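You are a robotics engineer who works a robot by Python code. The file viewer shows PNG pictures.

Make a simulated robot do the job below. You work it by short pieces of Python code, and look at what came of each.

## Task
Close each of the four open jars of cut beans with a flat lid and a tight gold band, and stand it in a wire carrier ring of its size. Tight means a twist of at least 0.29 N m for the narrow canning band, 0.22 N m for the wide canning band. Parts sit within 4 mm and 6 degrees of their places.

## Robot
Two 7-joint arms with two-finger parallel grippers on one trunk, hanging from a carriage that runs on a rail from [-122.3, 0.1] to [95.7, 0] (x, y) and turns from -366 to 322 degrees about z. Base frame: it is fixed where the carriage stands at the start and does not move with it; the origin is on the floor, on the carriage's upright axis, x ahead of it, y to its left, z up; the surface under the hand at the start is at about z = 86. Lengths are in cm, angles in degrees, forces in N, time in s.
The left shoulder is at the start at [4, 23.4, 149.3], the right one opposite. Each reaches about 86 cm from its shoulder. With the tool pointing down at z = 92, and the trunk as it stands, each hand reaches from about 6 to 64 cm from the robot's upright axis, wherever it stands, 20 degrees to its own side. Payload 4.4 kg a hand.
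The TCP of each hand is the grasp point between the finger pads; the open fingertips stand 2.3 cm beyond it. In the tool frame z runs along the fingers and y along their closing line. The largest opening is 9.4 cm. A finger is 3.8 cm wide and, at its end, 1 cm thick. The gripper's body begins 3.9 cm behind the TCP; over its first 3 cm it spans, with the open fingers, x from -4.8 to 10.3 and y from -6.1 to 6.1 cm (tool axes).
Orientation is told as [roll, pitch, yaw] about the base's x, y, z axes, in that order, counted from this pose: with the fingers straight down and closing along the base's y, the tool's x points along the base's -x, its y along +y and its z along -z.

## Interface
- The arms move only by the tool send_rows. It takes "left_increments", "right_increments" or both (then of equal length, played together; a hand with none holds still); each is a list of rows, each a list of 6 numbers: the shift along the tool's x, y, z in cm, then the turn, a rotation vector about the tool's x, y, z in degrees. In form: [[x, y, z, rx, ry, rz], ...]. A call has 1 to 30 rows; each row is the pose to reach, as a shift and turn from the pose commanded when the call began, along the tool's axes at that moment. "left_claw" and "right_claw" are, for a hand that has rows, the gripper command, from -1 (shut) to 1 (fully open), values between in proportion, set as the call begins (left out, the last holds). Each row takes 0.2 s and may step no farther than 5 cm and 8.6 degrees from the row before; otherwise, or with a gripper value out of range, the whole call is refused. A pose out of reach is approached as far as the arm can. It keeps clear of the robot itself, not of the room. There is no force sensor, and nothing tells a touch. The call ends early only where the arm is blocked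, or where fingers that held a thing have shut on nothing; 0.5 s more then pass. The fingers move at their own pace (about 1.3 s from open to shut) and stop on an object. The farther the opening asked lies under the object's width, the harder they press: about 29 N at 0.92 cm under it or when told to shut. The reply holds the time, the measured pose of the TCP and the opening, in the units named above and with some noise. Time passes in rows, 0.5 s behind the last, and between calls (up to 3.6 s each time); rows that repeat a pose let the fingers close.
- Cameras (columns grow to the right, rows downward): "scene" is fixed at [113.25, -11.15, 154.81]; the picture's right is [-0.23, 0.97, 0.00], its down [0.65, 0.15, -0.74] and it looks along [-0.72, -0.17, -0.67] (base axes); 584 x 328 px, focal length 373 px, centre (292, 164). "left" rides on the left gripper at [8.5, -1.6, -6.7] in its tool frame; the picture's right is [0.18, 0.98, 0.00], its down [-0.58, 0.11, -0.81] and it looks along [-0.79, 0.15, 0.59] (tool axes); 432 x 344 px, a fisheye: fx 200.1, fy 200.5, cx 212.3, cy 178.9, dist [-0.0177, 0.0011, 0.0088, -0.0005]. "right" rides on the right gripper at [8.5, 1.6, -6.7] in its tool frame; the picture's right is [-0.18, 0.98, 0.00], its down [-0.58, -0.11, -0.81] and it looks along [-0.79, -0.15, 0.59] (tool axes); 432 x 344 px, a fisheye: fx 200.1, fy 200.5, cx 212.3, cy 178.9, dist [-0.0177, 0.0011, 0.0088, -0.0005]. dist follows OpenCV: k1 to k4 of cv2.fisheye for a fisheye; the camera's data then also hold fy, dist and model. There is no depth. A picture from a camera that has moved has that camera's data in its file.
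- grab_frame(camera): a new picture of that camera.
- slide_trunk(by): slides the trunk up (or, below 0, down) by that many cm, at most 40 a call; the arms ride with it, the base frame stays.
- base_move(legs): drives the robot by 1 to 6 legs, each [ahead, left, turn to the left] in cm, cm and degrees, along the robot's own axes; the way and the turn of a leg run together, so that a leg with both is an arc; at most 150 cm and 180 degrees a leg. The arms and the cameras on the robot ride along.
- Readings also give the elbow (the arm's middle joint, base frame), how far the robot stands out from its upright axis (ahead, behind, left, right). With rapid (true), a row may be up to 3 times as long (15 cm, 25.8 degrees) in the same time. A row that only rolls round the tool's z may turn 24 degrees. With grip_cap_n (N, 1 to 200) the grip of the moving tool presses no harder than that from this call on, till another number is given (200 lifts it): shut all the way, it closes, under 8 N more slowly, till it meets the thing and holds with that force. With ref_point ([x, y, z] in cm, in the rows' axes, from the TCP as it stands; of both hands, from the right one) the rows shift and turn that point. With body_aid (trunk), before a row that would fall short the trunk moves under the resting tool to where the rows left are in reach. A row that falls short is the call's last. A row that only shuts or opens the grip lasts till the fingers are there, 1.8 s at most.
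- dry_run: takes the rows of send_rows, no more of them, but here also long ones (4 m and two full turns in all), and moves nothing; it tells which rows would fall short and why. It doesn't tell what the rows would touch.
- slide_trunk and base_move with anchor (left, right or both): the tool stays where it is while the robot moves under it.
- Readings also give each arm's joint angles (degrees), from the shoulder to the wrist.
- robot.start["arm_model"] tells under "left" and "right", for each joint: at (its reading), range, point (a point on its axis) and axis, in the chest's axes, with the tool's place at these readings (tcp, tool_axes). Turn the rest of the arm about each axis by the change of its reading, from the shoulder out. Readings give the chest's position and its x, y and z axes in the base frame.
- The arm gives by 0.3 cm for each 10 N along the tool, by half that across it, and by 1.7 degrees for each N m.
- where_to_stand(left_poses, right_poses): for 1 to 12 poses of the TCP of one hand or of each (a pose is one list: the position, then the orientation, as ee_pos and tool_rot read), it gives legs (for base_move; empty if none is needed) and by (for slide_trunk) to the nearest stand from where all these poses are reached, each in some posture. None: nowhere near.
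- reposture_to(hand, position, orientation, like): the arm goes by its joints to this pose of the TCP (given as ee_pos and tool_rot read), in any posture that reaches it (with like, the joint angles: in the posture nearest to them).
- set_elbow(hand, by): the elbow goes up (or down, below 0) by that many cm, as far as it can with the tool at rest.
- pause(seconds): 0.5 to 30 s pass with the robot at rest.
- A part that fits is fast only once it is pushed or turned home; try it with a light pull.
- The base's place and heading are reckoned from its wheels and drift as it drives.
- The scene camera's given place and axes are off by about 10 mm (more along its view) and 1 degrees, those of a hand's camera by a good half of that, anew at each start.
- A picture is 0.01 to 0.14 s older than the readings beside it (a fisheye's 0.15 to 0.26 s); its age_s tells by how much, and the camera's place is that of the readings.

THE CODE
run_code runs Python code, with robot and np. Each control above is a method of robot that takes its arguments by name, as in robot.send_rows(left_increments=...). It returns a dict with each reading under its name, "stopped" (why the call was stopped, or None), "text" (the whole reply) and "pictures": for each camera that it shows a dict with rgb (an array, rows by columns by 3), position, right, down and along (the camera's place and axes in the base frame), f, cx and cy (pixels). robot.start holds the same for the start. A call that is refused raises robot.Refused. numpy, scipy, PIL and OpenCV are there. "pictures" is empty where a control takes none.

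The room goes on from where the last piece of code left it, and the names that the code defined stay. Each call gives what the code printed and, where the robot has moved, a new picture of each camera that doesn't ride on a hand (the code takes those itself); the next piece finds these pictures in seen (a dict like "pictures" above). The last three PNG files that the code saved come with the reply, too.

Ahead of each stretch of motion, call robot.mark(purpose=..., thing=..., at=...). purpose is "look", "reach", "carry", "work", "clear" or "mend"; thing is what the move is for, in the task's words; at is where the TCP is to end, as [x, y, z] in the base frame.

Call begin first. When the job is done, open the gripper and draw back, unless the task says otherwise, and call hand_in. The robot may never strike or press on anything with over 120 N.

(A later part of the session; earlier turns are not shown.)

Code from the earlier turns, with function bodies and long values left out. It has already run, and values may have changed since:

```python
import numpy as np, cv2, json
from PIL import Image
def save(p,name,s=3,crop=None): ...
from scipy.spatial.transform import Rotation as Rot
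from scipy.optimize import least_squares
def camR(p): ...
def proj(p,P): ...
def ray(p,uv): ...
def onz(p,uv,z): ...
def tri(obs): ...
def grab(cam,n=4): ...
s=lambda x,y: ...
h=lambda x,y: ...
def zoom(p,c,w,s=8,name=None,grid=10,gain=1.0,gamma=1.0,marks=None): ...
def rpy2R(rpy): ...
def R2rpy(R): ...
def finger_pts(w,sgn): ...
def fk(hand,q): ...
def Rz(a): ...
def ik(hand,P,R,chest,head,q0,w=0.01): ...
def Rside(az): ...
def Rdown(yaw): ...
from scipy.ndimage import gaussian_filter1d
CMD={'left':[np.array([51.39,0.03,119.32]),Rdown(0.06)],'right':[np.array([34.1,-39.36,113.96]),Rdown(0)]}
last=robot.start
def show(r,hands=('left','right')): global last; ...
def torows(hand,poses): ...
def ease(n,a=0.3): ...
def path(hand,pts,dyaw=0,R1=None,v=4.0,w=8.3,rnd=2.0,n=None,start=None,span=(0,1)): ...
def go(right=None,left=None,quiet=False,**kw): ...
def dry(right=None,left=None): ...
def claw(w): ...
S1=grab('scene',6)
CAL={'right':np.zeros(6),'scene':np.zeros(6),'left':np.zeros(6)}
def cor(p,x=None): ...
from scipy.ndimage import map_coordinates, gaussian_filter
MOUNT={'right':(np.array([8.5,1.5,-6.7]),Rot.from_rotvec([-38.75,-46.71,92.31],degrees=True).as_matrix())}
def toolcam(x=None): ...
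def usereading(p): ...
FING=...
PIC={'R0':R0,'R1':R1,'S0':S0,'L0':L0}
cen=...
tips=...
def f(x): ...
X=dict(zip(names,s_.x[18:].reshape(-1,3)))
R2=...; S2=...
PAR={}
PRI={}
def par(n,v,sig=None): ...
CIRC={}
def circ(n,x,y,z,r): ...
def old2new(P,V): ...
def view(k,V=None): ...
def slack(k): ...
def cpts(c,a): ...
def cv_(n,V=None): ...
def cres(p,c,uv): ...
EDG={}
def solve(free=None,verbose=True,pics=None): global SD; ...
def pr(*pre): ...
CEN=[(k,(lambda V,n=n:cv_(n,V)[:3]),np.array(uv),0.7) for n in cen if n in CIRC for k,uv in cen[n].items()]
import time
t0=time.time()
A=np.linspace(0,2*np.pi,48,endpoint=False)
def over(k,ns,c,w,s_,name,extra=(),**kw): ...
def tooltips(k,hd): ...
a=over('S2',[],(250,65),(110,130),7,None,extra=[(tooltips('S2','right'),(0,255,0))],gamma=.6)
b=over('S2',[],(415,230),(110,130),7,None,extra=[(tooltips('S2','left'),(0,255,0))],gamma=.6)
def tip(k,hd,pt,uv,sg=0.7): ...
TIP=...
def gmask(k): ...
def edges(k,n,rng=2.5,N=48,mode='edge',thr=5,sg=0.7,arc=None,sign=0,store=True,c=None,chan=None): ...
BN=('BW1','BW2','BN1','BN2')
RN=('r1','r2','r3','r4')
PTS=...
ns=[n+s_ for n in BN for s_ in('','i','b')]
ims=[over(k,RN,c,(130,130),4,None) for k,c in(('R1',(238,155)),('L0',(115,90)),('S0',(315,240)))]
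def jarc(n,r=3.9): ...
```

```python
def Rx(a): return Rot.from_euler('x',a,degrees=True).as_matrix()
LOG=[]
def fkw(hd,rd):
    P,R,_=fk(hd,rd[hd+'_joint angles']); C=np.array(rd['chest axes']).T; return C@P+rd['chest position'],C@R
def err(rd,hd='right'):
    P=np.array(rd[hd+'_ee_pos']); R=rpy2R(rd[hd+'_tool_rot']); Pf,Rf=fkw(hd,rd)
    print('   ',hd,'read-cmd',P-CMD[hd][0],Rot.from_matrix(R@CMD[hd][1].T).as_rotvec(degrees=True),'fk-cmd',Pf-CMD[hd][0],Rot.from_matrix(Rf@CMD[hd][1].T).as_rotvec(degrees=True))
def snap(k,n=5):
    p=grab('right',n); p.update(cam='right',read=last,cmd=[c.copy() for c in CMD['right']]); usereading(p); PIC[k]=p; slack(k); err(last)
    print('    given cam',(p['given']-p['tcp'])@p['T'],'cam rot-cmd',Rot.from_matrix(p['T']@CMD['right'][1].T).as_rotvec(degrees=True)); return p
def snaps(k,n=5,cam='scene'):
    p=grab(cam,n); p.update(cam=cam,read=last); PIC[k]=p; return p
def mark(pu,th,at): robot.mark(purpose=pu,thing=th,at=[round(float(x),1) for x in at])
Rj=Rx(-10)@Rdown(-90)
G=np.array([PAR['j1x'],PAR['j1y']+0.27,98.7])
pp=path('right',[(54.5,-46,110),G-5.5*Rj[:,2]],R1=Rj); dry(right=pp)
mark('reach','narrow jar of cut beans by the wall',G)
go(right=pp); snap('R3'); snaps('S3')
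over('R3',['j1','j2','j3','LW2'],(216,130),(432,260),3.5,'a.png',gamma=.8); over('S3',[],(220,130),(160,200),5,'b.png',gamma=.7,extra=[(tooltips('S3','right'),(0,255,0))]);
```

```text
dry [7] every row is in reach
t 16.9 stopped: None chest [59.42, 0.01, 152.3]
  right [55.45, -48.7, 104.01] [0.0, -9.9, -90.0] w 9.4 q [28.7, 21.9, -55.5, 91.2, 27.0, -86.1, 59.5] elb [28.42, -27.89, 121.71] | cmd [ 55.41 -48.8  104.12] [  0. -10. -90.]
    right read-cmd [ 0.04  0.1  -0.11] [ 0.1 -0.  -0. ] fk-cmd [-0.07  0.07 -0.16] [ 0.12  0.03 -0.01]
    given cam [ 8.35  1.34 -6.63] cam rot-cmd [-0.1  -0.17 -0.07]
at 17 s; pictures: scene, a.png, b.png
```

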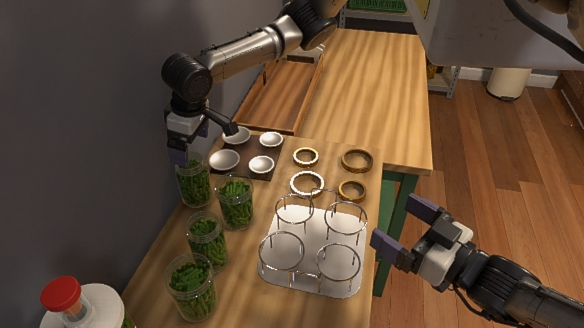

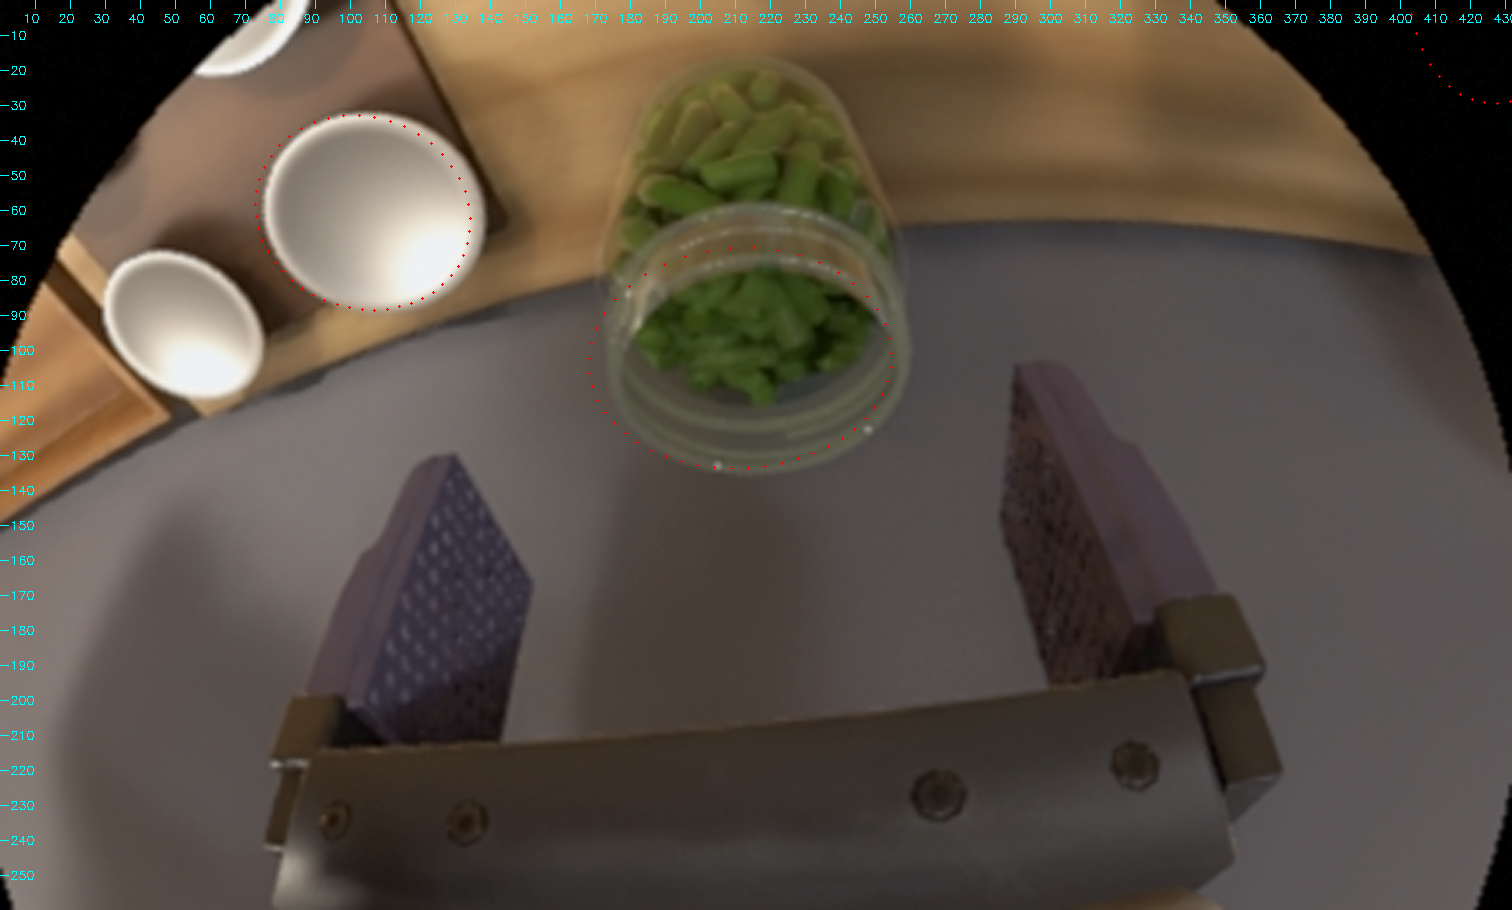

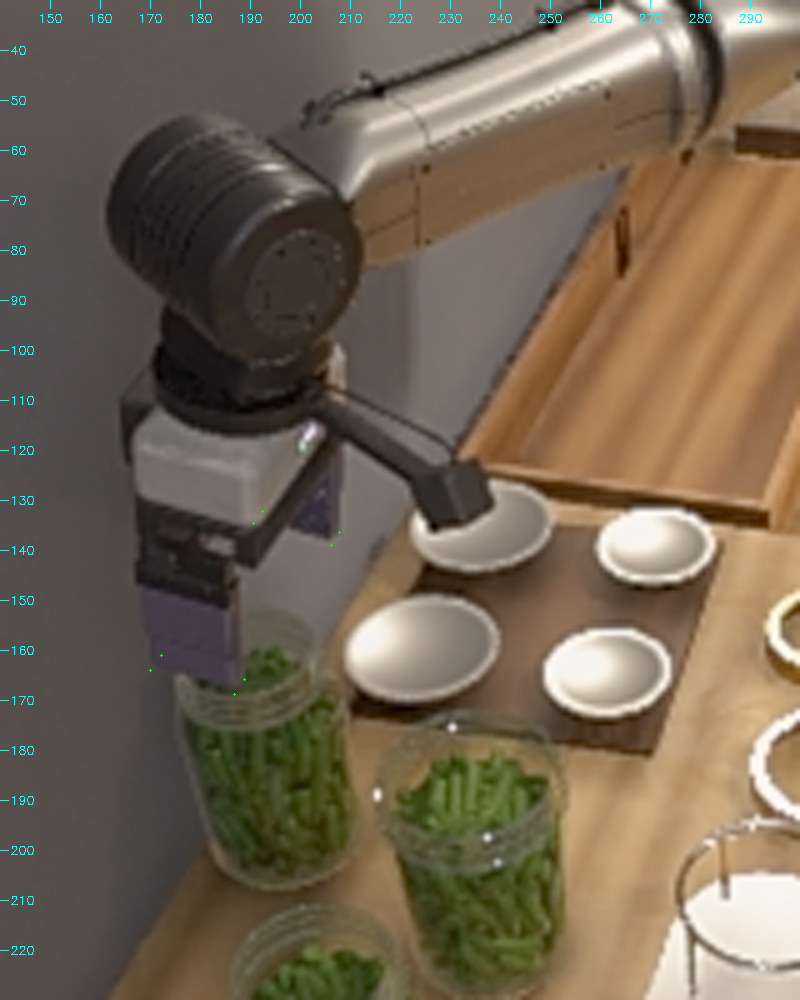

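```python
RK=['R0','R1','R2','R3']
for k in RK: PIC[k]['position']=PIC[k]['given']
for k in RK:
    for i in range(6): PRI[f'{k}d{i}']=(0,.12 if i<3 else .12); PAR[f'{k}d{i}']=0
for n in('LW1','LW2'): edges('R3',n,4,N=32,sign=-1,sg=.5)
solve()
for n in('LW1','LW2'): edges('R3',n,1.5,N=32,sign=-1,sg=.5)
edges('R3','LN2',2.5,N=48,sign=-1,sg=.5)
for src in('read','given'):
    for k in RK: p=PIC[k]; p['position']=p['given'] if src=='given' else p['tcp']+p['T']@MOUNT['right'][0]
    solve(); print(src); pr('o','right','scene','LW','LN','tz')
    for k in RK: pr(k+'d')
zoom(PIC['R3'],(216,90),(110,110),10,'a.png',gamma=.9,gain=1.4);
```

```text
rms 0.56 1536
rms 0.56 1546
read
right0=0.07(0.05)  right1=0.36(0.04)  right2=0.34(0.06)  right3=0.15(0.14)  right4=0.16(0.18)  right5=0.31(0.15)  scene0=-0.44(0.27)  scene1=-1.32(0.22)  scene2=0.21(0.20)  scene3=-0.47(0.16)  scene4=-0.43(0.20)  scene5=0.14(0.15)  ox=-0.30(0.17)  oy=0.00(0.11)  oa=0.02(0.16)  LW1x=32.24(0.18)  LW1y=-47.78(0.13)  LN1x=31.83(0.16)  LN1y=-37.40(0.12)  LW2x=43.20(0.15)  LW2y=-47.35(0.11)  LN2x=42.86(0.14)  LN2y=-37.00(0.10)  LWz=88.32(0.13)  LNz=88.33(0.13)  LWr=4.12(0.02)  LNr=3.36(0.01)  tz=85.51(0.13)
R0d0=-0.00(0.10)  R0d1=0.01(0.09)  R0d2=-0.16(0.10)  R0d3=-0.14(0.15)  R0d4=-0.03(0.11)  R0d5=-0.05(0.10)
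R1d0=-0.00(0.09)  R1d1=-0.11(0.10)  R1d2=0.10(0.10)  R1d3=-0.10(0.13)  R1d4=0.03(0.11)  R1d5=-0.02(0.09)
R2d0=0.11(0.14)  R2d1=0.07(0.10)  R2d2=0.08(0.10)  R2d3=0.03(0.11)  R2d4=-0.10(0.15)  R2d5=0.05(0.11)
R3d0=-0.36(0.15)  R3d1=0.14(0.11)  R3d2=-0.02(0.10)  R3d3=0.03(0.12)  R3d4=-0.16(0.18)  R3d5=0.00(0.11)
rms 0.56 1546
given
right0=0.05(0.05)  right1=0.37(0.04)  right2=0.32(0.06)  right3=0.18(0.14)  right4=0.25(0.18)  right5=0.29(0.15)  scene0=-0.33(0.27)  scene1=-1.32(0.22)  scene2=0.26(0.20)  scene3=-0.48(0.16)  scene4=-0.52(0.20)  scene5=0.11(0.15)  ox=-0.29(0.16)  oy=-0.04(0.11)  oa=0.03(0.16)  LW1x=32.27(0.17)  LW1y=-47.85(0.14)  LN1x=31.84(0.15)  LN1y=-37.47(0.13)  LW2x=43.21(0.14)  LW2y=-47.40(0.12)  LN2x=42.86(0.13)  LN2y=-37.06(0.11)  LWz=88.29(0.13)  LNz=88.31(0.12)  LWr=4.12(0.02)  LNr=3.36(0.01)  tz=85.47(0.13)
R0d0=-0.06(0.11)  R0d1=-0.05(0.10)  R0d2=-0.07(0.09)  R0d3=-0.16(0.15)  R0d4=-0.03(0.11)  R0d5=-0.06(0.10)
R1d0=0.06(0.10)  R1d1=-0.04(0.09)  R1d2=0.01(0.09)  R1d3=-0.06(0.11)  R1d4=0.02(0.11)  R1d5=0.00(0.09)
R2d0=0.10(0.13)  R2d1=0.19(0.12)  R2d2=0.24(0.10)  R2d3=0.04(0.12)  R2d4=-0.07(0.13)  R2d5=0.04(0.11)
R3d0=-0.21(0.14)  R3d1=0.25(0.13)  R3d2=-0.02(0.10)  R3d3=0.03(0.12)  R3d4=-0.16(0.18)  R3d5=0.00(0.11)
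at 17 s; pictures: a.png
```

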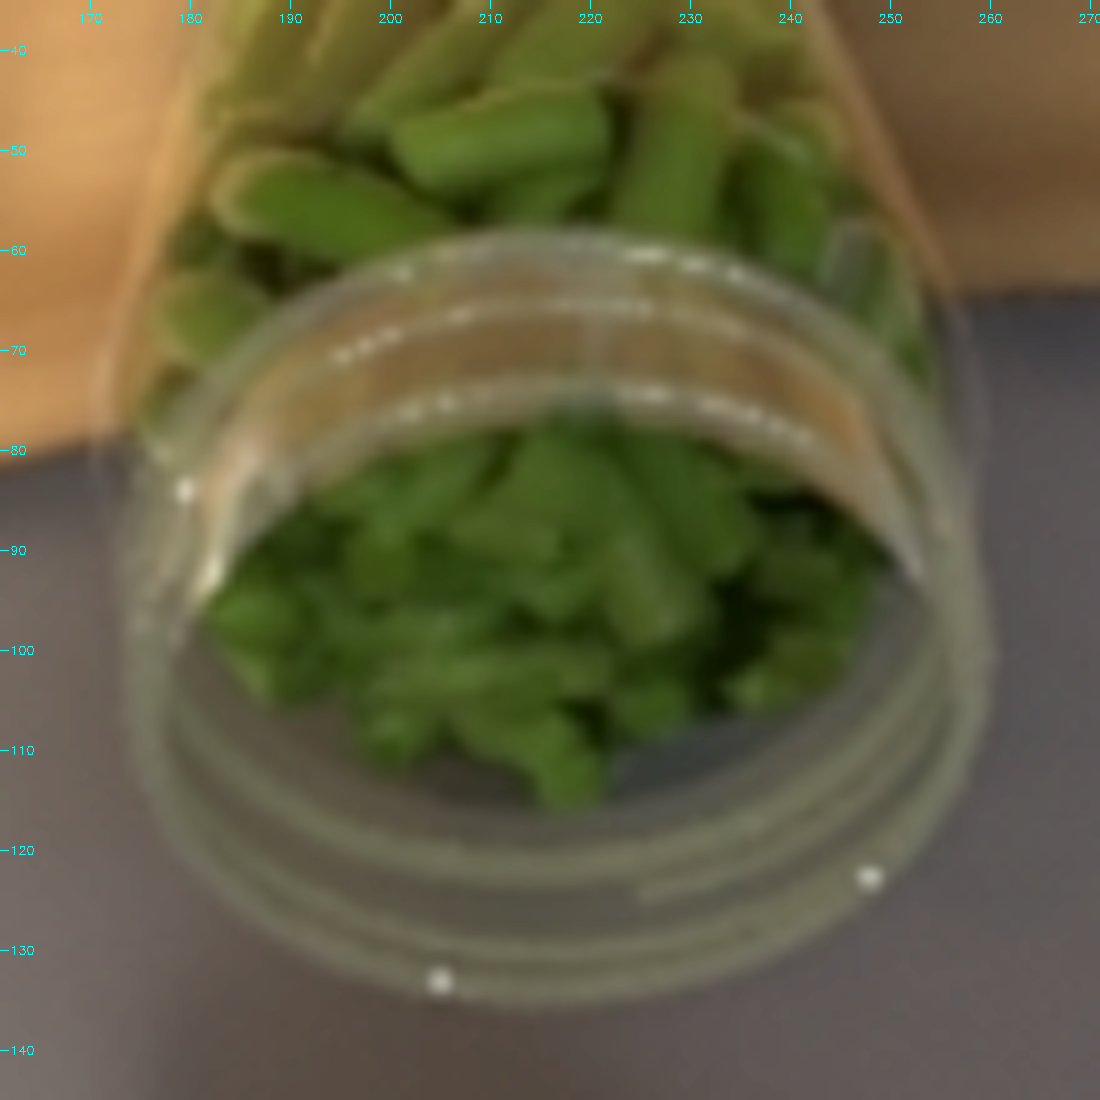

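```python
MOUNT['right']=(np.array([8.5,1.58,-6.68]),MOUNT['right'][1])
def usereading(p):
    rd=p['read']; p.setdefault('given',p['position']); p.setdefault('givenR',camR(p)); T=p['givenR']@MOUNT['right'][1].T; p['tcp']=np.array(rd['right_ee_pos'])
    Pf,Rf=fkw('right',rd); p['T']=T
    p['Tm']=Rot.from_matrix([T,rpy2R(rd['right_tool_rot']),Rf]).mean().as_matrix()
    p['tm']=0.4*p['tcp']+0.4*(p['given']-T@MOUNT['right'][0])+0.2*Pf
    p['position']=p['tm']+p['Tm']@MOUNT['right'][0]; p['_R']=p['Tm']@MOUNT['right'][1]; return p
def slack(k):
    for i in range(6): par(f'{k}d{i}',0,.1 if i<3 else .1)
for k in RK: usereading(PIC[k]); slack(k)
JT=dict(j1='N',j2='W',j3='N',j4='W')
for n,v in dict(jNi=2.95,jWi=3.75,jNbz=96.1,jWbz=95.2,jNbr=3.45,jWbr=4.25,jNci=3.1,jWci=3.9).items(): par(n,v,1)
for n,t in JT.items():
    circ(n+'i',n+'x',n+'y',f'j{t}z',f'j{t}i'); circ(n+'b',n+'x',n+'y',f'j{t}bz',f'j{t}br'); circ(n+'c',n+'x',n+'y',f'j{t}bz',f'j{t}ci')
z3=lambda L:np.array(L)/10+[161,35]
EDG['R3','j1']=(z3([(125,700),(145,800),(200,880),(300,950),(420,995),(540,1006),(680,990),(800,945),(900,870),(970,770),(998,660)]),.7)
EDG['R3','j1i']=(z3([(195,620),(245,545),(330,470),(430,427),(560,408),(700,428),(810,480),(880,545),(922,595)]),.7)
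EDG['R3','j1b']=(z3([(215,375),(320,285),(450,237),(560,226),(680,238),(800,290),(890,360)]),.7)
EDG['R3','j1c']=(z3([(210,720),(300,795),(420,840),(540,851),(680,830),(800,775),(900,690)]),.9)
solve(); pr('j')
for n,arc,sign in(('j1',(80,180),-1),('j1i',(0,65),1),('j1b',(0,50),-1),('j1c',(115,180),1)):
    edges('R3',n,1.2,N=64,arc=arc,sign=sign,thr=1.5,chan=(1,1,-1) if n in('j1','j1c') else (0,0,1)); edges('R2',n,1.2,N=40,arc=arc,sign=sign,thr=1.5,chan=(1,1,-1) if n in('j1','j1c') else (0,0,1))
solve(); pr('j','right','R3d','R2d')
ns=['j1','j1i','j1b','j1c']
Image.fromarray(np.hstack([over('R3',ns,(216,90),(110,110),7,None,gain=1.4),over('R2',ns,(265,130),(55,55),14,None,gain=1.4)])).save('a.png')
def intool(k,P):
    """a base point in the true tool frame of picture k"""
    v=view(k); tc=toolcam(np.array([PAR[f'right{i}'] for i in range(6)]))
    return (np.array(P)-v['position'])@camR(v)@camR(tc).T+tc['position']
def incmd(k,P): c=PIC[k]['cmd']; return c[0]+c[1]@intool(k,P)
print(intool('R3',cv_('j1')[:3]),incmd('R3',cv_('j1')[:3]))
```

```text
rms 0.56 1588
j1x=55.52(0.14)  j1y=-50.01(0.13)  j2x=59.83(0.16)  j2y=-37.69(0.12)  j3x=71.96(0.17)  j3y=-39.31(0.15)  j4x=81.94(0.18)  j4y=-38.04(0.21)  jWz=97.05(0.20)  jNz=98.01(0.13)  jWr=4.10(2.00)  jNr=3.31(0.05)  jNi=2.92(0.05)  jWi=3.75(1.00)  jNbz=96.13(0.21)  jWbz=95.20(1.00)  jNbr=3.37(0.08)  jWbr=4.25(1.00)  jNci=3.32(0.13)  jWci=3.90(1.00)
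rms 0.56 1691
right0=-0.01(0.04)  right1=0.39(0.04)  right2=0.34(0.06)  right3=0.21(0.13)  right4=0.15(0.17)  right5=0.31(0.14)  j1x=55.56(0.13)  j1y=-50.02(0.12)  j2x=59.82(0.15)  j2y=-37.69(0.12)  j3x=71.92(0.15)  j3y=-39.26(0.16)  j4x=81.93(0.18)  j4y=-38.08(0.21)  jWz=97.01(0.20)  jNz=98.07(0.12)  jWr=4.10(2.00)  jNr=3.27(0.03)  R2d0=0.14(0.13)  R2d1=0.10(0.09)  R2d2=0.09(0.08)  R2d3=0.00(0.09)  R2d4=-0.05(0.10)  R2d5=0.06(0.10)  R3d0=-0.17(0.13)  R3d1=0.08(0.09)  R3d2=-0.01(0.07)  R3d3=0.12(0.15)  R3d4=-0.20(0.14)  R3d5=-0.02(0.09)  jNi=2.91(0.03)  jWi=3.75(1.00)  jNbz=96.29(0.15)  jWbz=95.20(1.00)  jNbr=3.41(0.06)  jWbr=4.25(1.00)  jNci=3.20(0.08)  jWci=3.90(1.00)
[-0.32  0.35  6.03] [ 55.76 -50.16  98.23]
at 17 s; pictures: a.png
```

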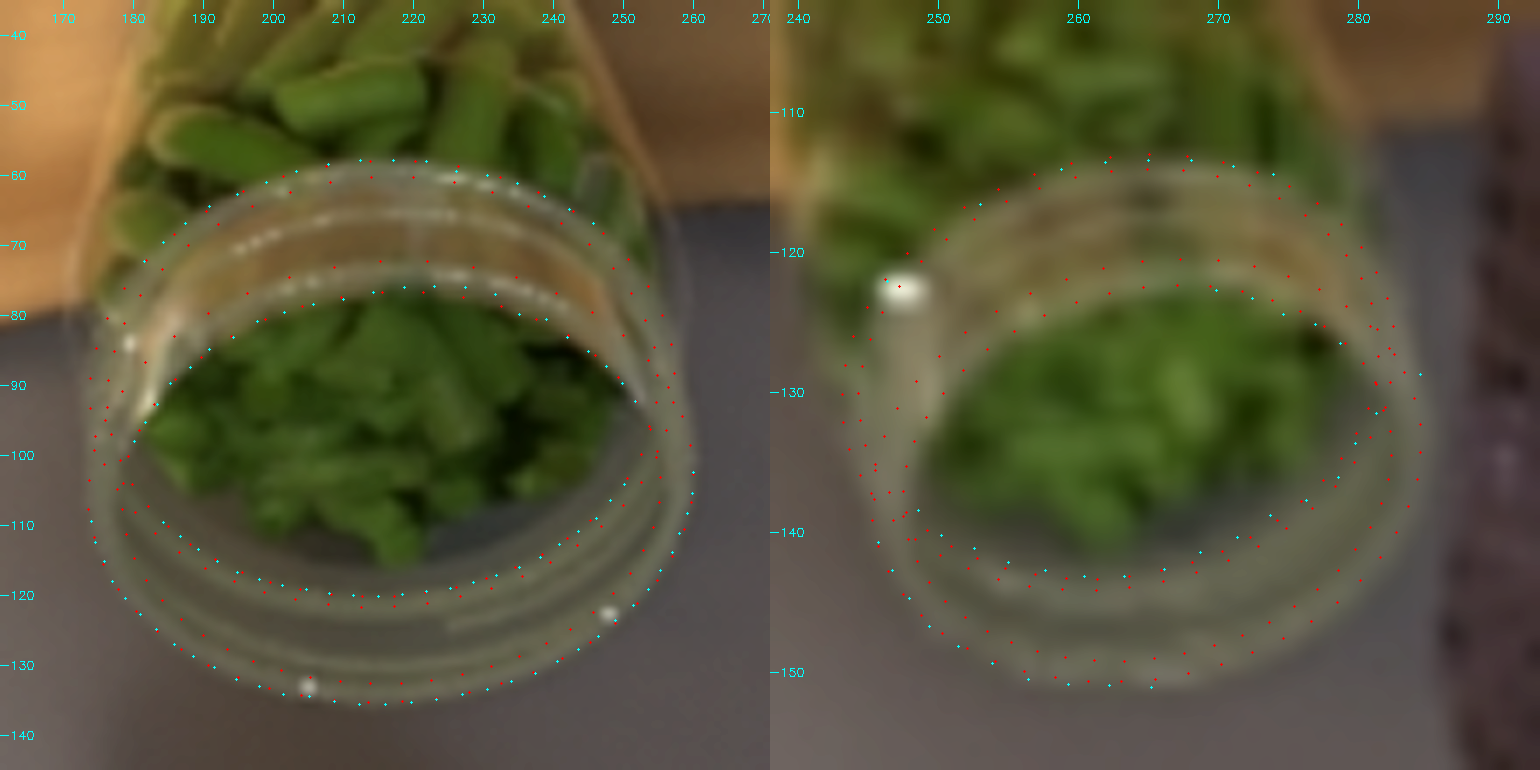

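```python
G=np.array([55.74,-49.89,98.95])
mark('reach','narrow jar of cut beans by the wall',G)
go(right=path('right',[G-3*Rj[:,2],G],v=2),right_claw=claw(8.0)); err(last)
def hold(hd='right',n=1): return [tuple(CMD[hd])]*n
go(right=hold(),right_claw=-1); snap('R4')
over('R4',ns,(216,130),(260,240),5,'a.png',gain=1.3);
```

```text
t 18.1 stopped: None chest [59.39, -0.12, 152.28]
  right [55.4, -50.31, 100.57] [-3.4, -9.7, -89.6] w 8.14 q [29.6, 18.4, -56.8, 81.8, 24.4, -83.1, 57.6] elb [30.7, -28.24, 121.89] | cmd [ 55.74 -49.89  98.95] [  0. -10. -90.]
    right read-cmd [-0.34 -0.42  1.62] [ 0.29  3.35 -0.18] fk-cmd [-0.2  -0.38  1.62] [ 0.19  3.39 -0.21]
t 19.8 stopped: None chest [59.48, -0.19, 152.32]
  right [55.9, -50.62, 100.67] [-0.1, -11.2, -90.2] w 0.43 q [28.9, 18.9, -55.9, 82.5, 24.8, -79.8, 57.5] elb [30.28, -27.69, 121.68] | cmd [ 55.74 -49.89  98.95] [  0. -10. -90.]
    right read-cmd [ 0.16 -0.73  1.72] [-1.2   0.1  -0.22] fk-cmd [ 0.31 -0.78  1.74] [-1.15 -0.   -0.19]
    given cam [ 8.33  1.45 -6.64] cam rot-cmd [-1.29 -0.   -0.2 ]
at 20 s; pictures: scene, a.png
```

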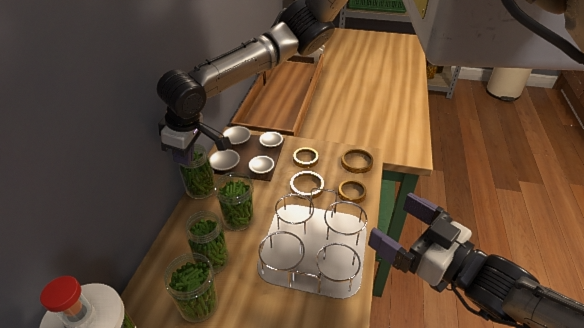

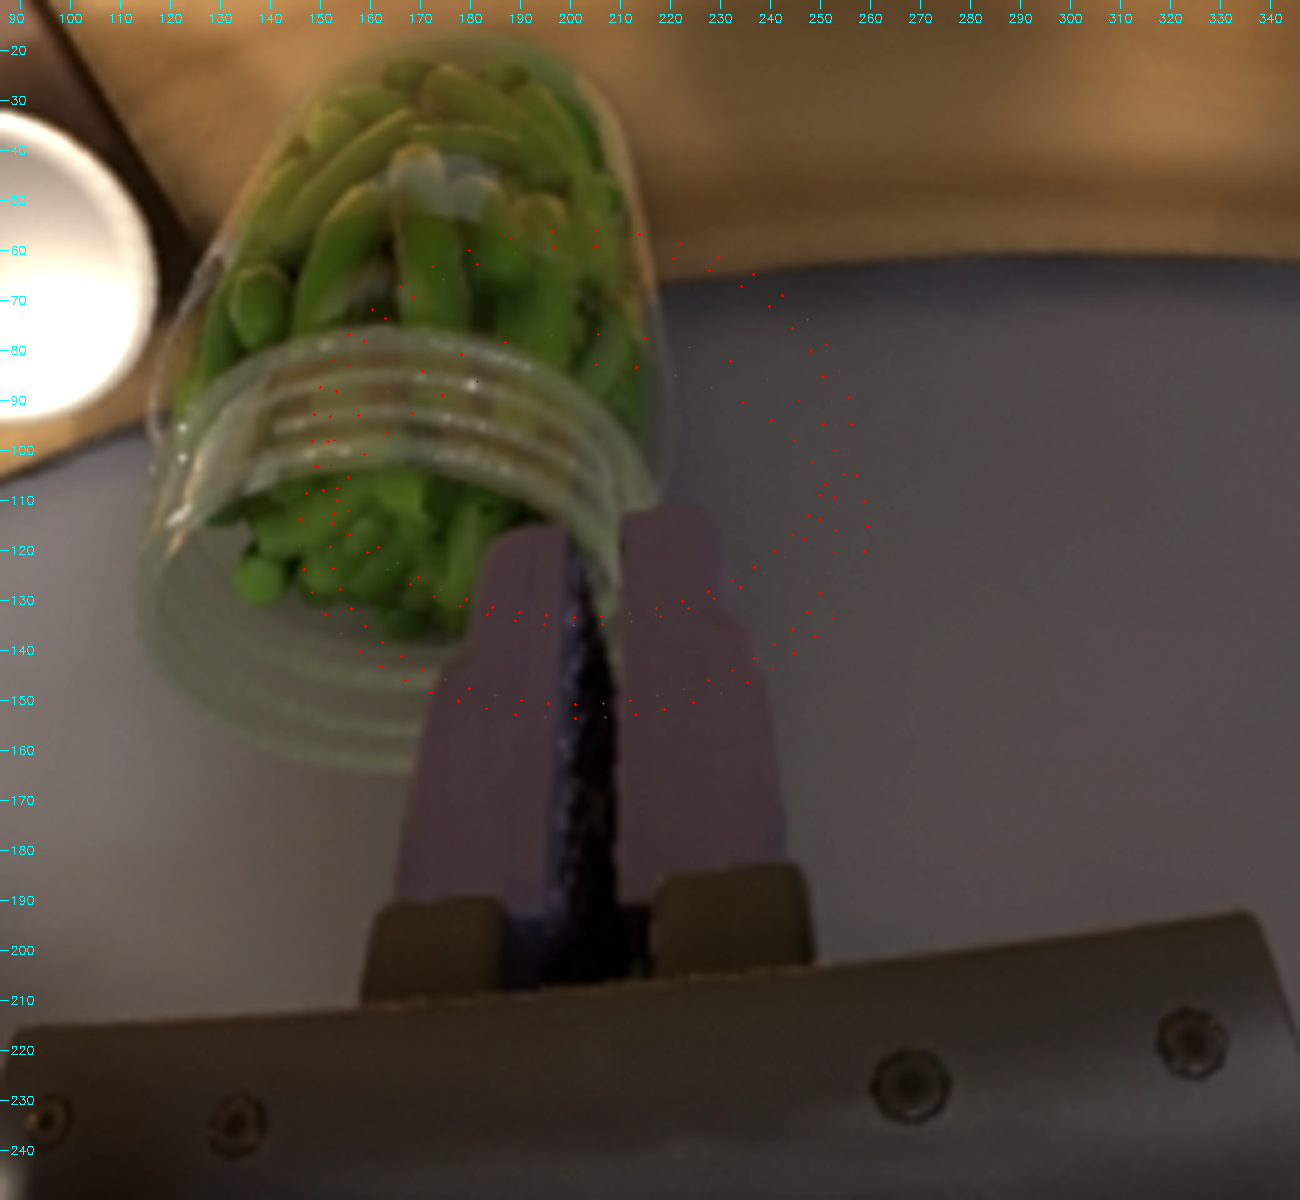

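```python
print(last['text'])
snaps('S4')
Image.fromarray(np.hstack([over('S3',['j1'],(195,165),(80,110),9,None,gamma=.7),over('S4',['j1'],(195,165),(80,110),9,None,gamma=.7,extra=[(tooltips('S4','right'),(0,255,0))])])).save('a.png')
zoom(PIC['R4'],(180,100),(150,180),7,'b.png',gain=1.6);
```

```text
t: 19.8
left_ee_pos: [71.28, -3.6, 107.01]
left_tool_rot: [138.1, -89.7, 100.6]
left_gripper_width: 9.42
left_joint angles: [-44.2, 37.8, -48.0, 107.1, 24.4, 44.0, -31.7]
left_elbow: [101.09, 22.78, 128.43]
right_ee_pos: [55.9, -50.62, 100.67]
right_tool_rot: [-0.1, -11.2, -90.2]
right_gripper_width: 0.43
right_joint angles: [28.9, 18.9, -55.9, 82.5, 24.8, -79.8, 57.5]
right_elbow: [30.28, -27.69, 121.68]
right joints allow a turn about the tool's z of: [150.0, -270.0]
trunk travel left (down, up): [-73.9, 3.1]
robot x, y, heading: [59.55, 0.05, -81.5]
stands out: [53.5, 23.8, 52.8, 41.5]
chest position: [59.48, -0.19, 152.32]
chest axes: [[0.1515, -0.9885, 0.0021], [0.9885, 0.1515, -0.0007], [0.0004, 0.0022, 1.0]]
at 20 s; pictures: a.png, b.png
```

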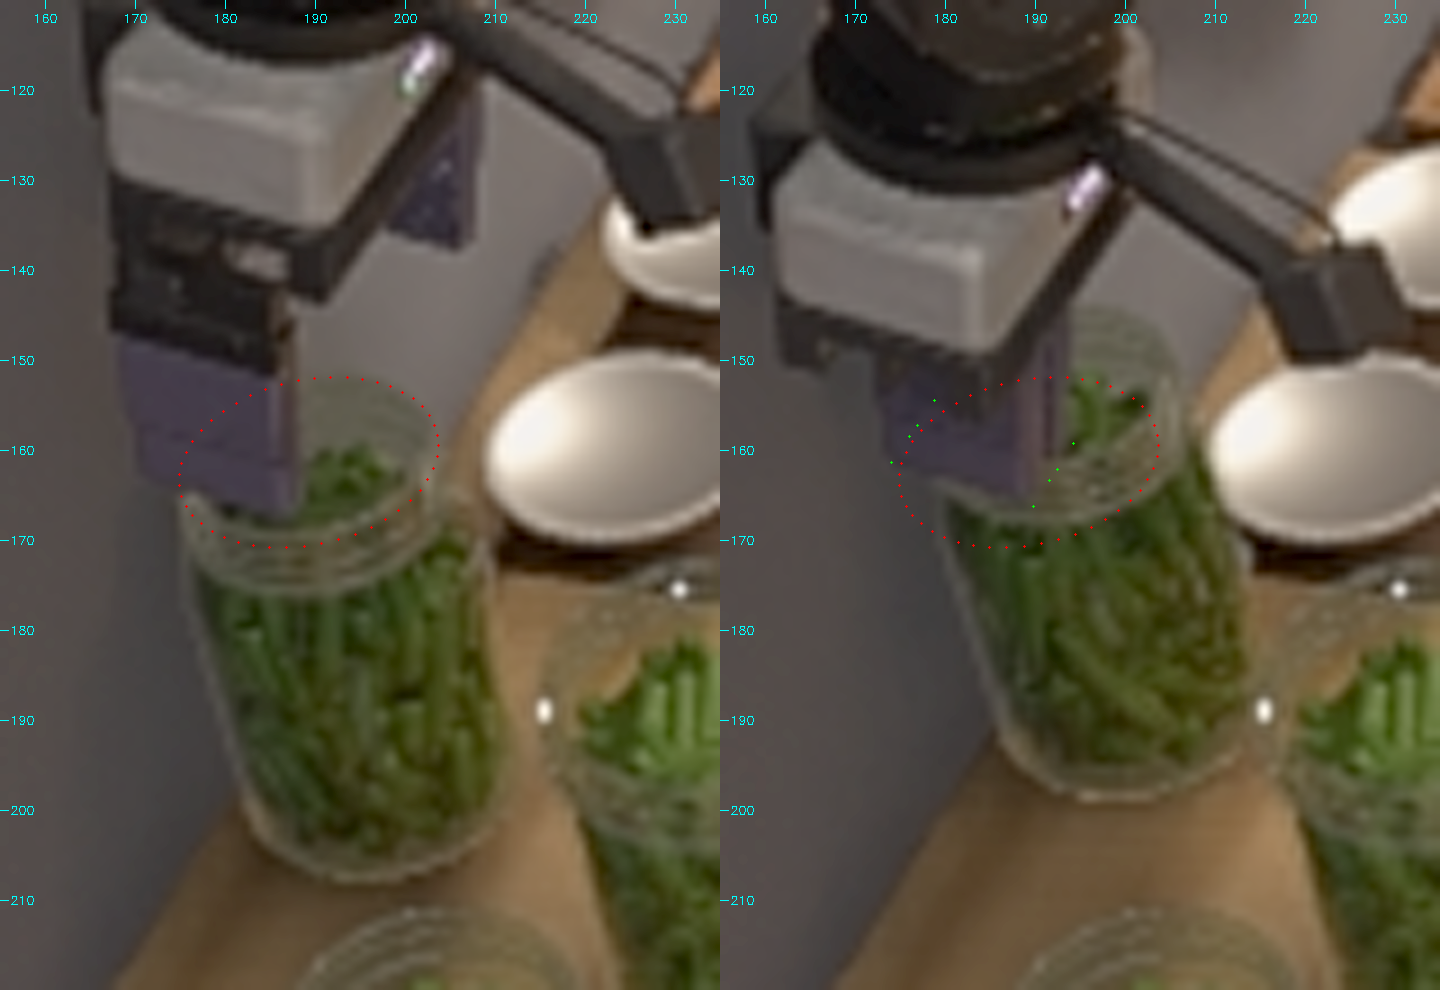

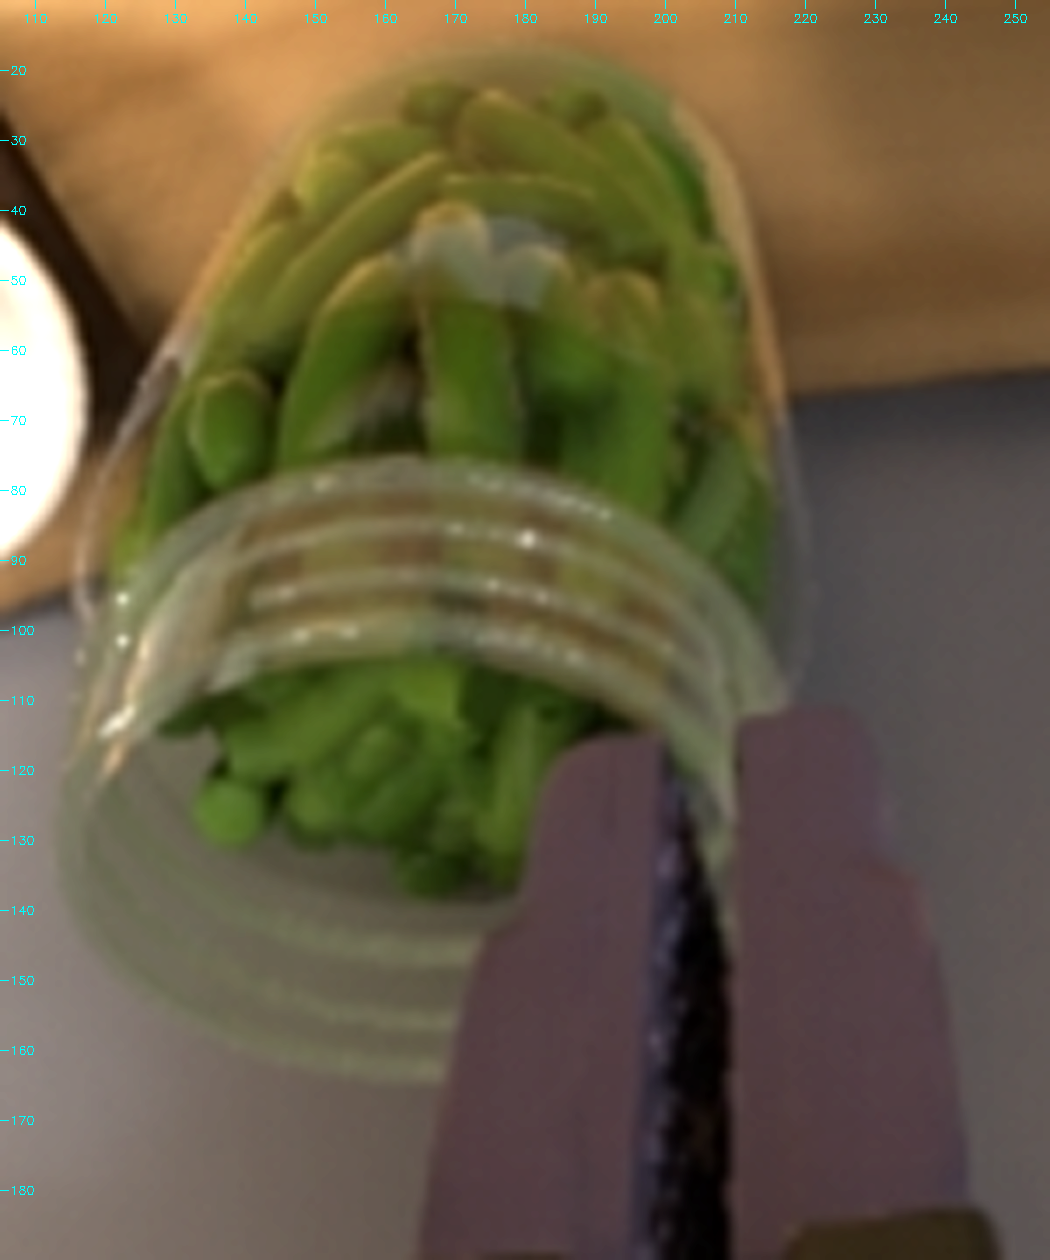

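```python
def fit3(obs,c0,sig=(3,3,3,10,10),verbose=True):
    """obs: (view, dz along the axis, radius, uv, sigma). Returns centre and tilt (deg about x,y)."""
    def f(x):
        R=Rot.from_rotvec([x[3],x[4],0],degrees=True).as_matrix(); r=[]
        for v,dz,rad,uv,sg in obs:
            q=dict(v); q['position']=R.T@(v['position']-x[:3]); q['right'],q['down'],q['along']=(R.T@camR(v)).T
            r.append(cres(q,[0,0,dz,rad],uv)/sg)
        return np.r_[np.concatenate(r),(x-np.r_[c0,0,0][:5])/np.array(sig)]
    o=least_squares(f,np.r_[c0,0,0][:5],loss='soft_l1')
    if verbose: print('fit',o.x,'sd',np.sqrt(np.diag(np.linalg.inv(o.jac.T@o.jac))),'rms',np.sqrt(np.mean(o.fun**2)).round(2),len(o.fun))
    return o.x
z4=lambda L:np.array(L)/7+[105,10]
v4=view('R4'); vs=view('S4'); zs=lambda L:(np.array(L)-[720,0])/9+[155,110]
obs=[(v4,0,PAR['jNr'],z4([(57,850),(75,920),(130,990),(220,1045),(330,1075),(430,1083)]),1),(v4,0,PAR['jNi'],z4([(110,775),(165,725),(260,680),(390,655),(520,672),(630,718)]),1),
     (v4,PAR['jNbz']-PAR['jNz'],PAR['jNbr'],z4([(120,580),(200,510),(300,466),(420,455),(550,473),(680,545),(770,650)]),1),
     (vs,0,PAR['jNr'],zs([(1085,303),(1130,313),(1165,340),(1182,385)]),1)]
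x=fit3(obs,[53,-50,98]); x=fit3(obs,[53,-50,98.07],sig=(3,3,.05,.05,.05))
over('S4',[[x[0],x[1],98.07,3.27],[x[0],x[1],85.9,3.7]],(195,165),(80,110),9,'a.png',gamma=.7);
```

```text
fit [ 53.02 -50.45  98.36   0.42   1.06] sd [0.06 0.07 0.08 0.92 1.1 ] rms 0.47 28
fit [ 52.97 -50.49  98.29  -0.     0.  ] sd [0.05 0.06 0.08 0.05 0.05] rms 1.01 28
at 20 s; pictures: a.png
```

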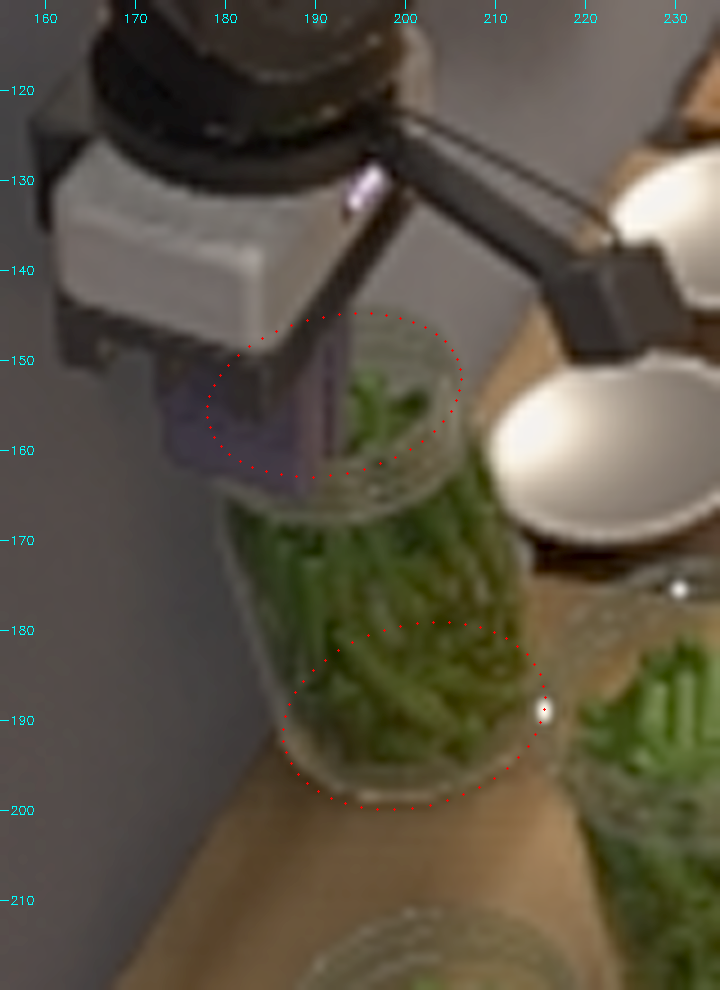

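```python
for k in [k for k in EDG if k[1].startswith('j1')]: pass
def newjar(n,t,x,y):
    par(n+'x',x,3); par(n+'y',y,3); JT[n]=t
    circ(n,n+'x',n+'y',f'j{t}z',f'j{t}r'); circ(n+'i',n+'x',n+'y',f'j{t}z',f'j{t}i'); circ(n+'b',n+'x',n+'y',f'j{t}bz',f'j{t}br'); circ(n+'c',n+'x',n+'y',f'j{t}bz',f'j{t}ci')
newjar('j5','N',53.0,-50.45)
G=np.array([53.1,-50.2,99.0])
mark('mend','narrow jar of cut beans by the wall',G-3.2*Rj[:,2])
pp=path('right',[(55.9,-50.6,100.7)],R1=Rx(-11.2)@Rdown(-90.2),v=1.0); pp+=path('right',[(55.9,-50.45,101.9)],v=1.0,start=pp[-1])
go(right=pp); err(last)
if last['right_gripper_width']<0.35:
    go(right=path('right',[G-3.2*Rj[:,2]],R1=Rj,n=7),right_claw=1)
snap('R5'); snaps('S5')
ns=['j5','j5i','j5b','j5c']
over('R5',ns,(216,130),(260,240),5,'a.png',gain=1.3);
```

```text
t 21.1 stopped: None chest [59.46, -0.07, 152.28]
  right [55.71, -50.4, 101.65] [0.2, -11.2, -90.1] w 0.43 q [29.0, 19.6, -55.2, 84.5, 25.2, -81.3, 57.5] elb [29.79, -27.9, 121.78] | cmd [ 55.9  -50.45 101.9 ] [  0.04 -11.2  -90.2 ]
    right read-cmd [-0.19  0.05 -0.25] [-0.   -0.16  0.14] fk-cmd [-0.11 -0.08 -0.26] [ 0.1  -0.14 -0.06]
    right read-cmd [-0.19  0.05 -0.25] [-0.   -0.16  0.14] fk-cmd [-0.11 -0.08 -0.26] [ 0.1  -0.14 -0.06]
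    given cam [ 8.19  1.54 -6.66] cam rot-cmd [-0.   -0.24 -0.02]
at 21 s; pictures: scene, a.png
```

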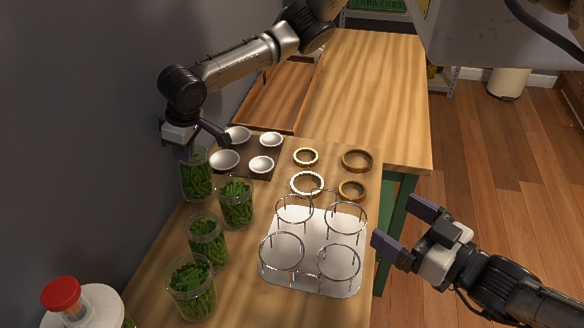

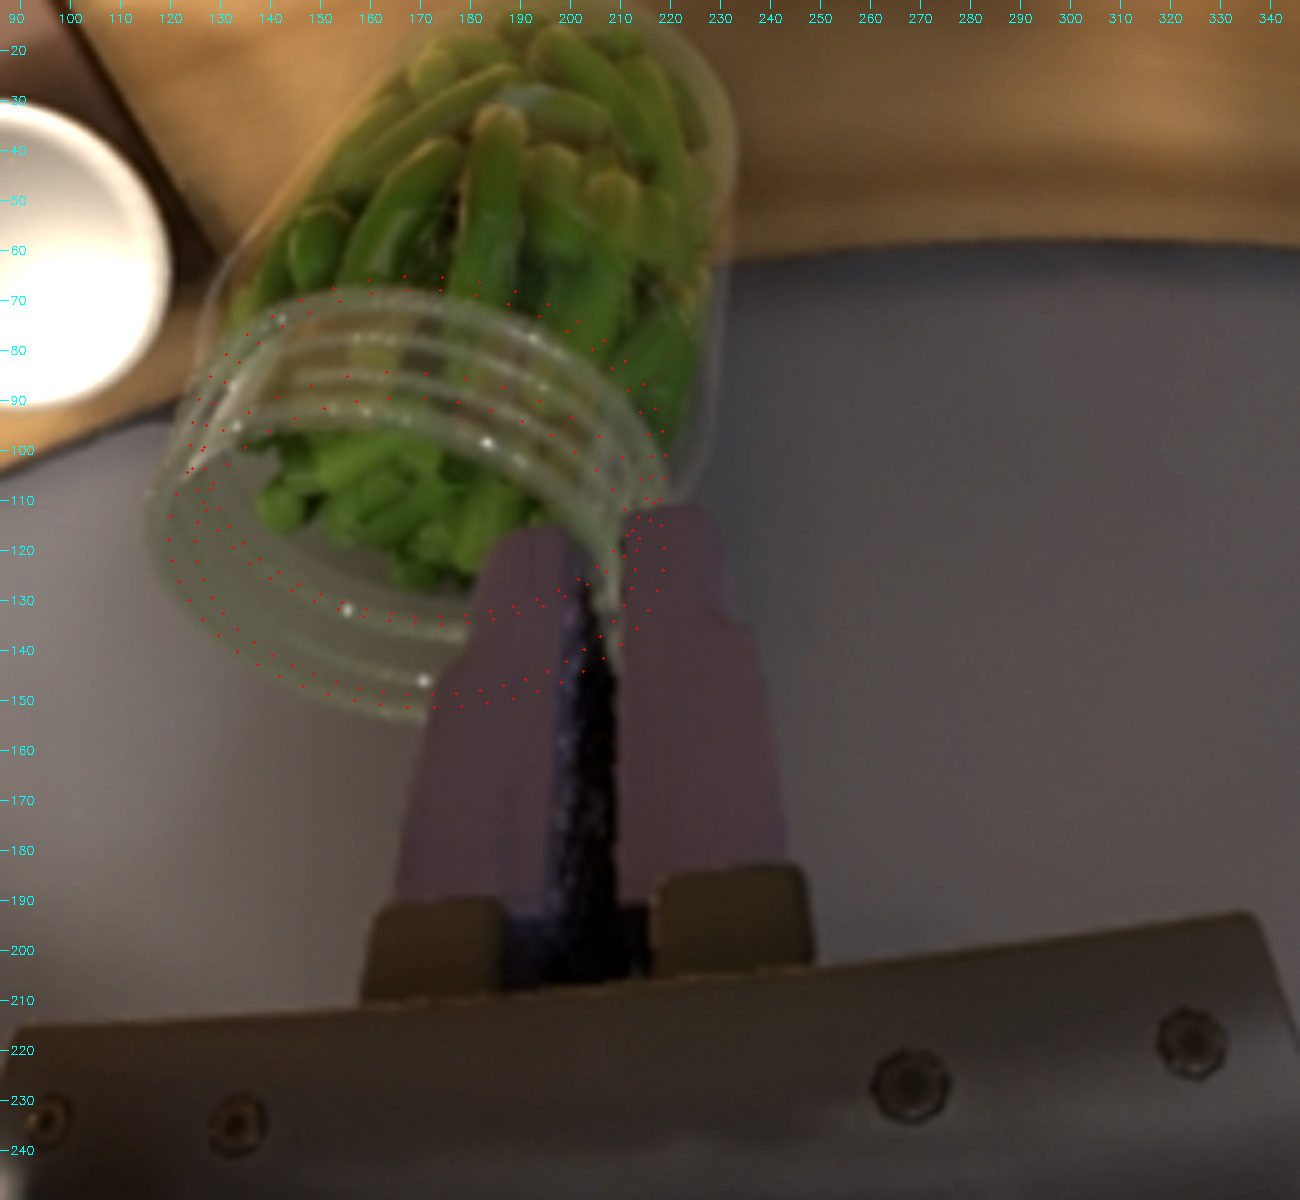

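```python
z5=lambda L:np.array(L)/5+[86,10]
v5=view('R5')
obs=[(v5,0,PAR['jNr'],z5([(145,520),(160,580),(210,640),(280,688),(350,713),(420,724)]),1),(v5,0,PAR['jNi'],z5([(195,470),(250,443),(320,428),(400,433),(480,460),(550,510),(590,560)]),1),
     (v5,PAR['jNbz']-PAR['jNz'],PAR['jNbr'],z5([(210,360),(280,305),(370,284),(460,297),(550,337),(630,410),(665,480)]),1)]
x=fit3(obs,[53,-50,98])
def jarwire(x,t='N'):
    R=Rot.from_rotvec([x[3],x[4],0],degrees=True).as_matrix()
    L=((0,3.27),(-3.2,3.78),(-12.1,3.7)) if t=='N' else ((0,4.1),(-2.5,4.05),(-11.1,3.6))
    return np.vstack([cpts([0,0,dz,r],A) for dz,r in L])@R.T+x[:3]
W=jarwire(x); print(W[-48:].mean(0),W[W[:,2].argmin()])
over('S5',[],(195,165),(80,110),9,'a.png',gamma=.7,extra=[(proj(view('S5'),W),(255,0,0))]);
over('R5',[],(180,90),(150,180),6,'b.png',gain=1.4,extra=[(proj(v5,W),(255,0,0))]);
```

```text
fit [ 52.73 -50.17  98.65  -0.27 -10.22] sd [0.05 0.07 0.09 0.85 0.98] rms 0.52 25
[ 54.88 -50.22  86.75] [ 51.24 -50.23  86.09]
at 21 s; pictures: a.png, b.png
```

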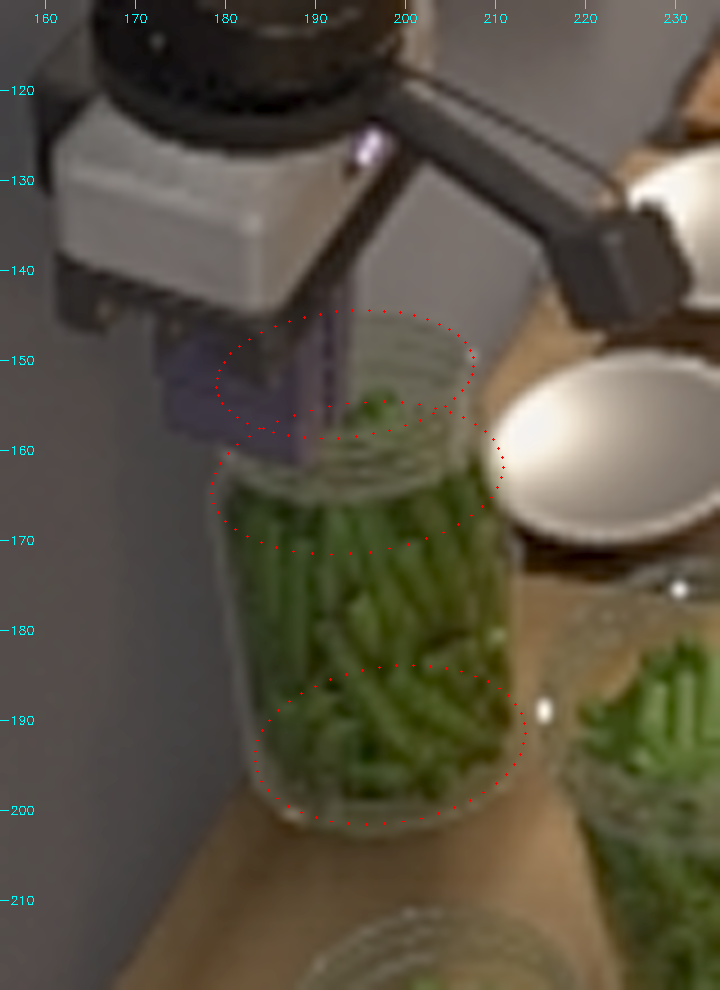

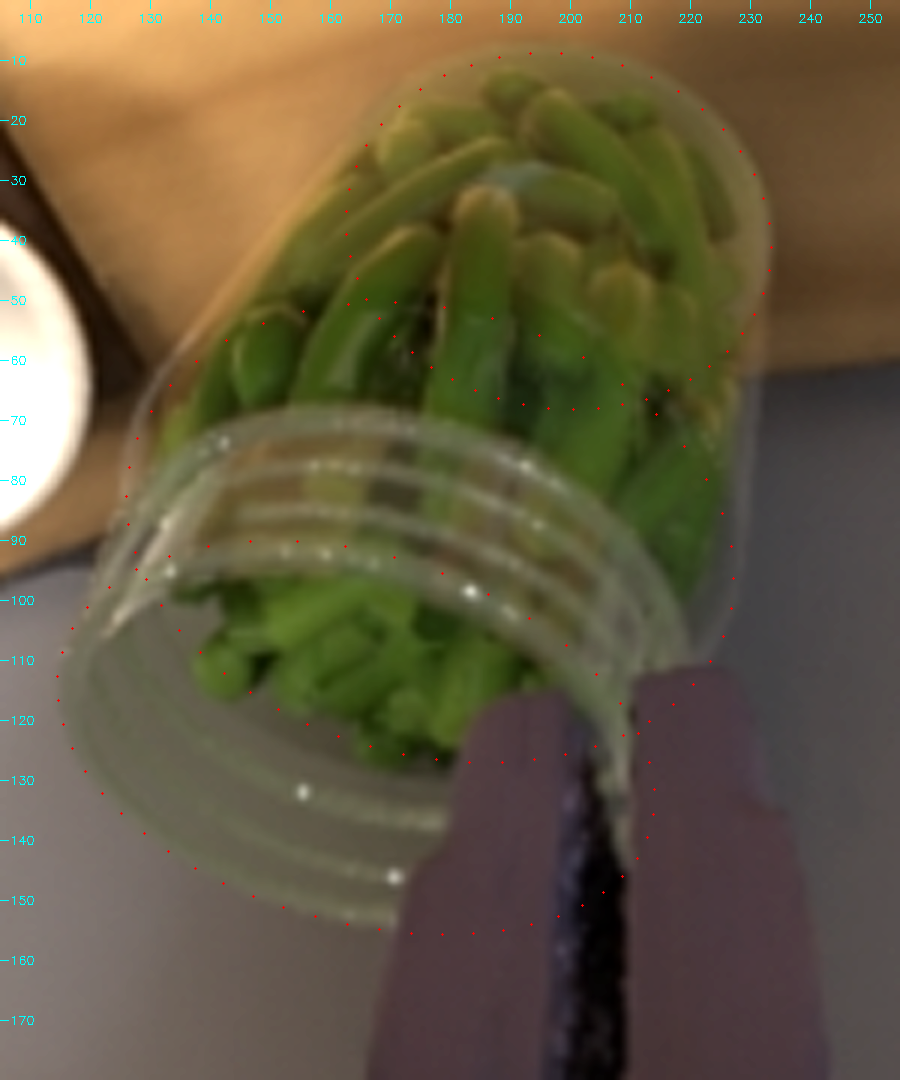

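```python
mark('mend','narrow jar of cut beans by the wall',(57.85,-50.45,100.7))
go(right=path('right',[(56.9,-50.45,101.35),(57.85,-50.45,100.7)],v=0.6,rnd=.4)); snap('R6'); snaps('S6')
W=jarwire([54.95,-50.25,98.2,0,0])
a=over('S6',[],(195,165),(80,108),10,None,gamma=.7,extra=[(proj(view('S6'),W),(255,0,0))]);
b=over('R6',[],(180,90),(150,180),6,None,gain=1.4,extra=[(proj(view('R6'),W),(255,0,0))]); Image.fromarray(np.hstack([a,b])).save('a.png')
```

```text
t 22.7 stopped: None chest [59.49, -0.09, 152.3]
  right [57.95, -50.37, 100.9] [0.6, -11.0, -90.4] w 0.34 q [29.5, 16.4, -55.9, 80.9, 24.0, -80.3, 57.9] elb [31.73, -28.22, 121.25] | cmd [ 57.85 -50.45 100.7 ] [  0.04 -11.2  -90.2 ]
    right read-cmd [0.1  0.08 0.2 ] [ 0.2  -0.55 -0.09] fk-cmd [ 0.19 -0.07  0.08] [ 0.21 -0.34 -0.09]
    given cam [ 8.21  1.68 -6.58] cam rot-cmd [ 0.11 -0.39 -0.06]
at 23 s; pictures: scene, a.png
```

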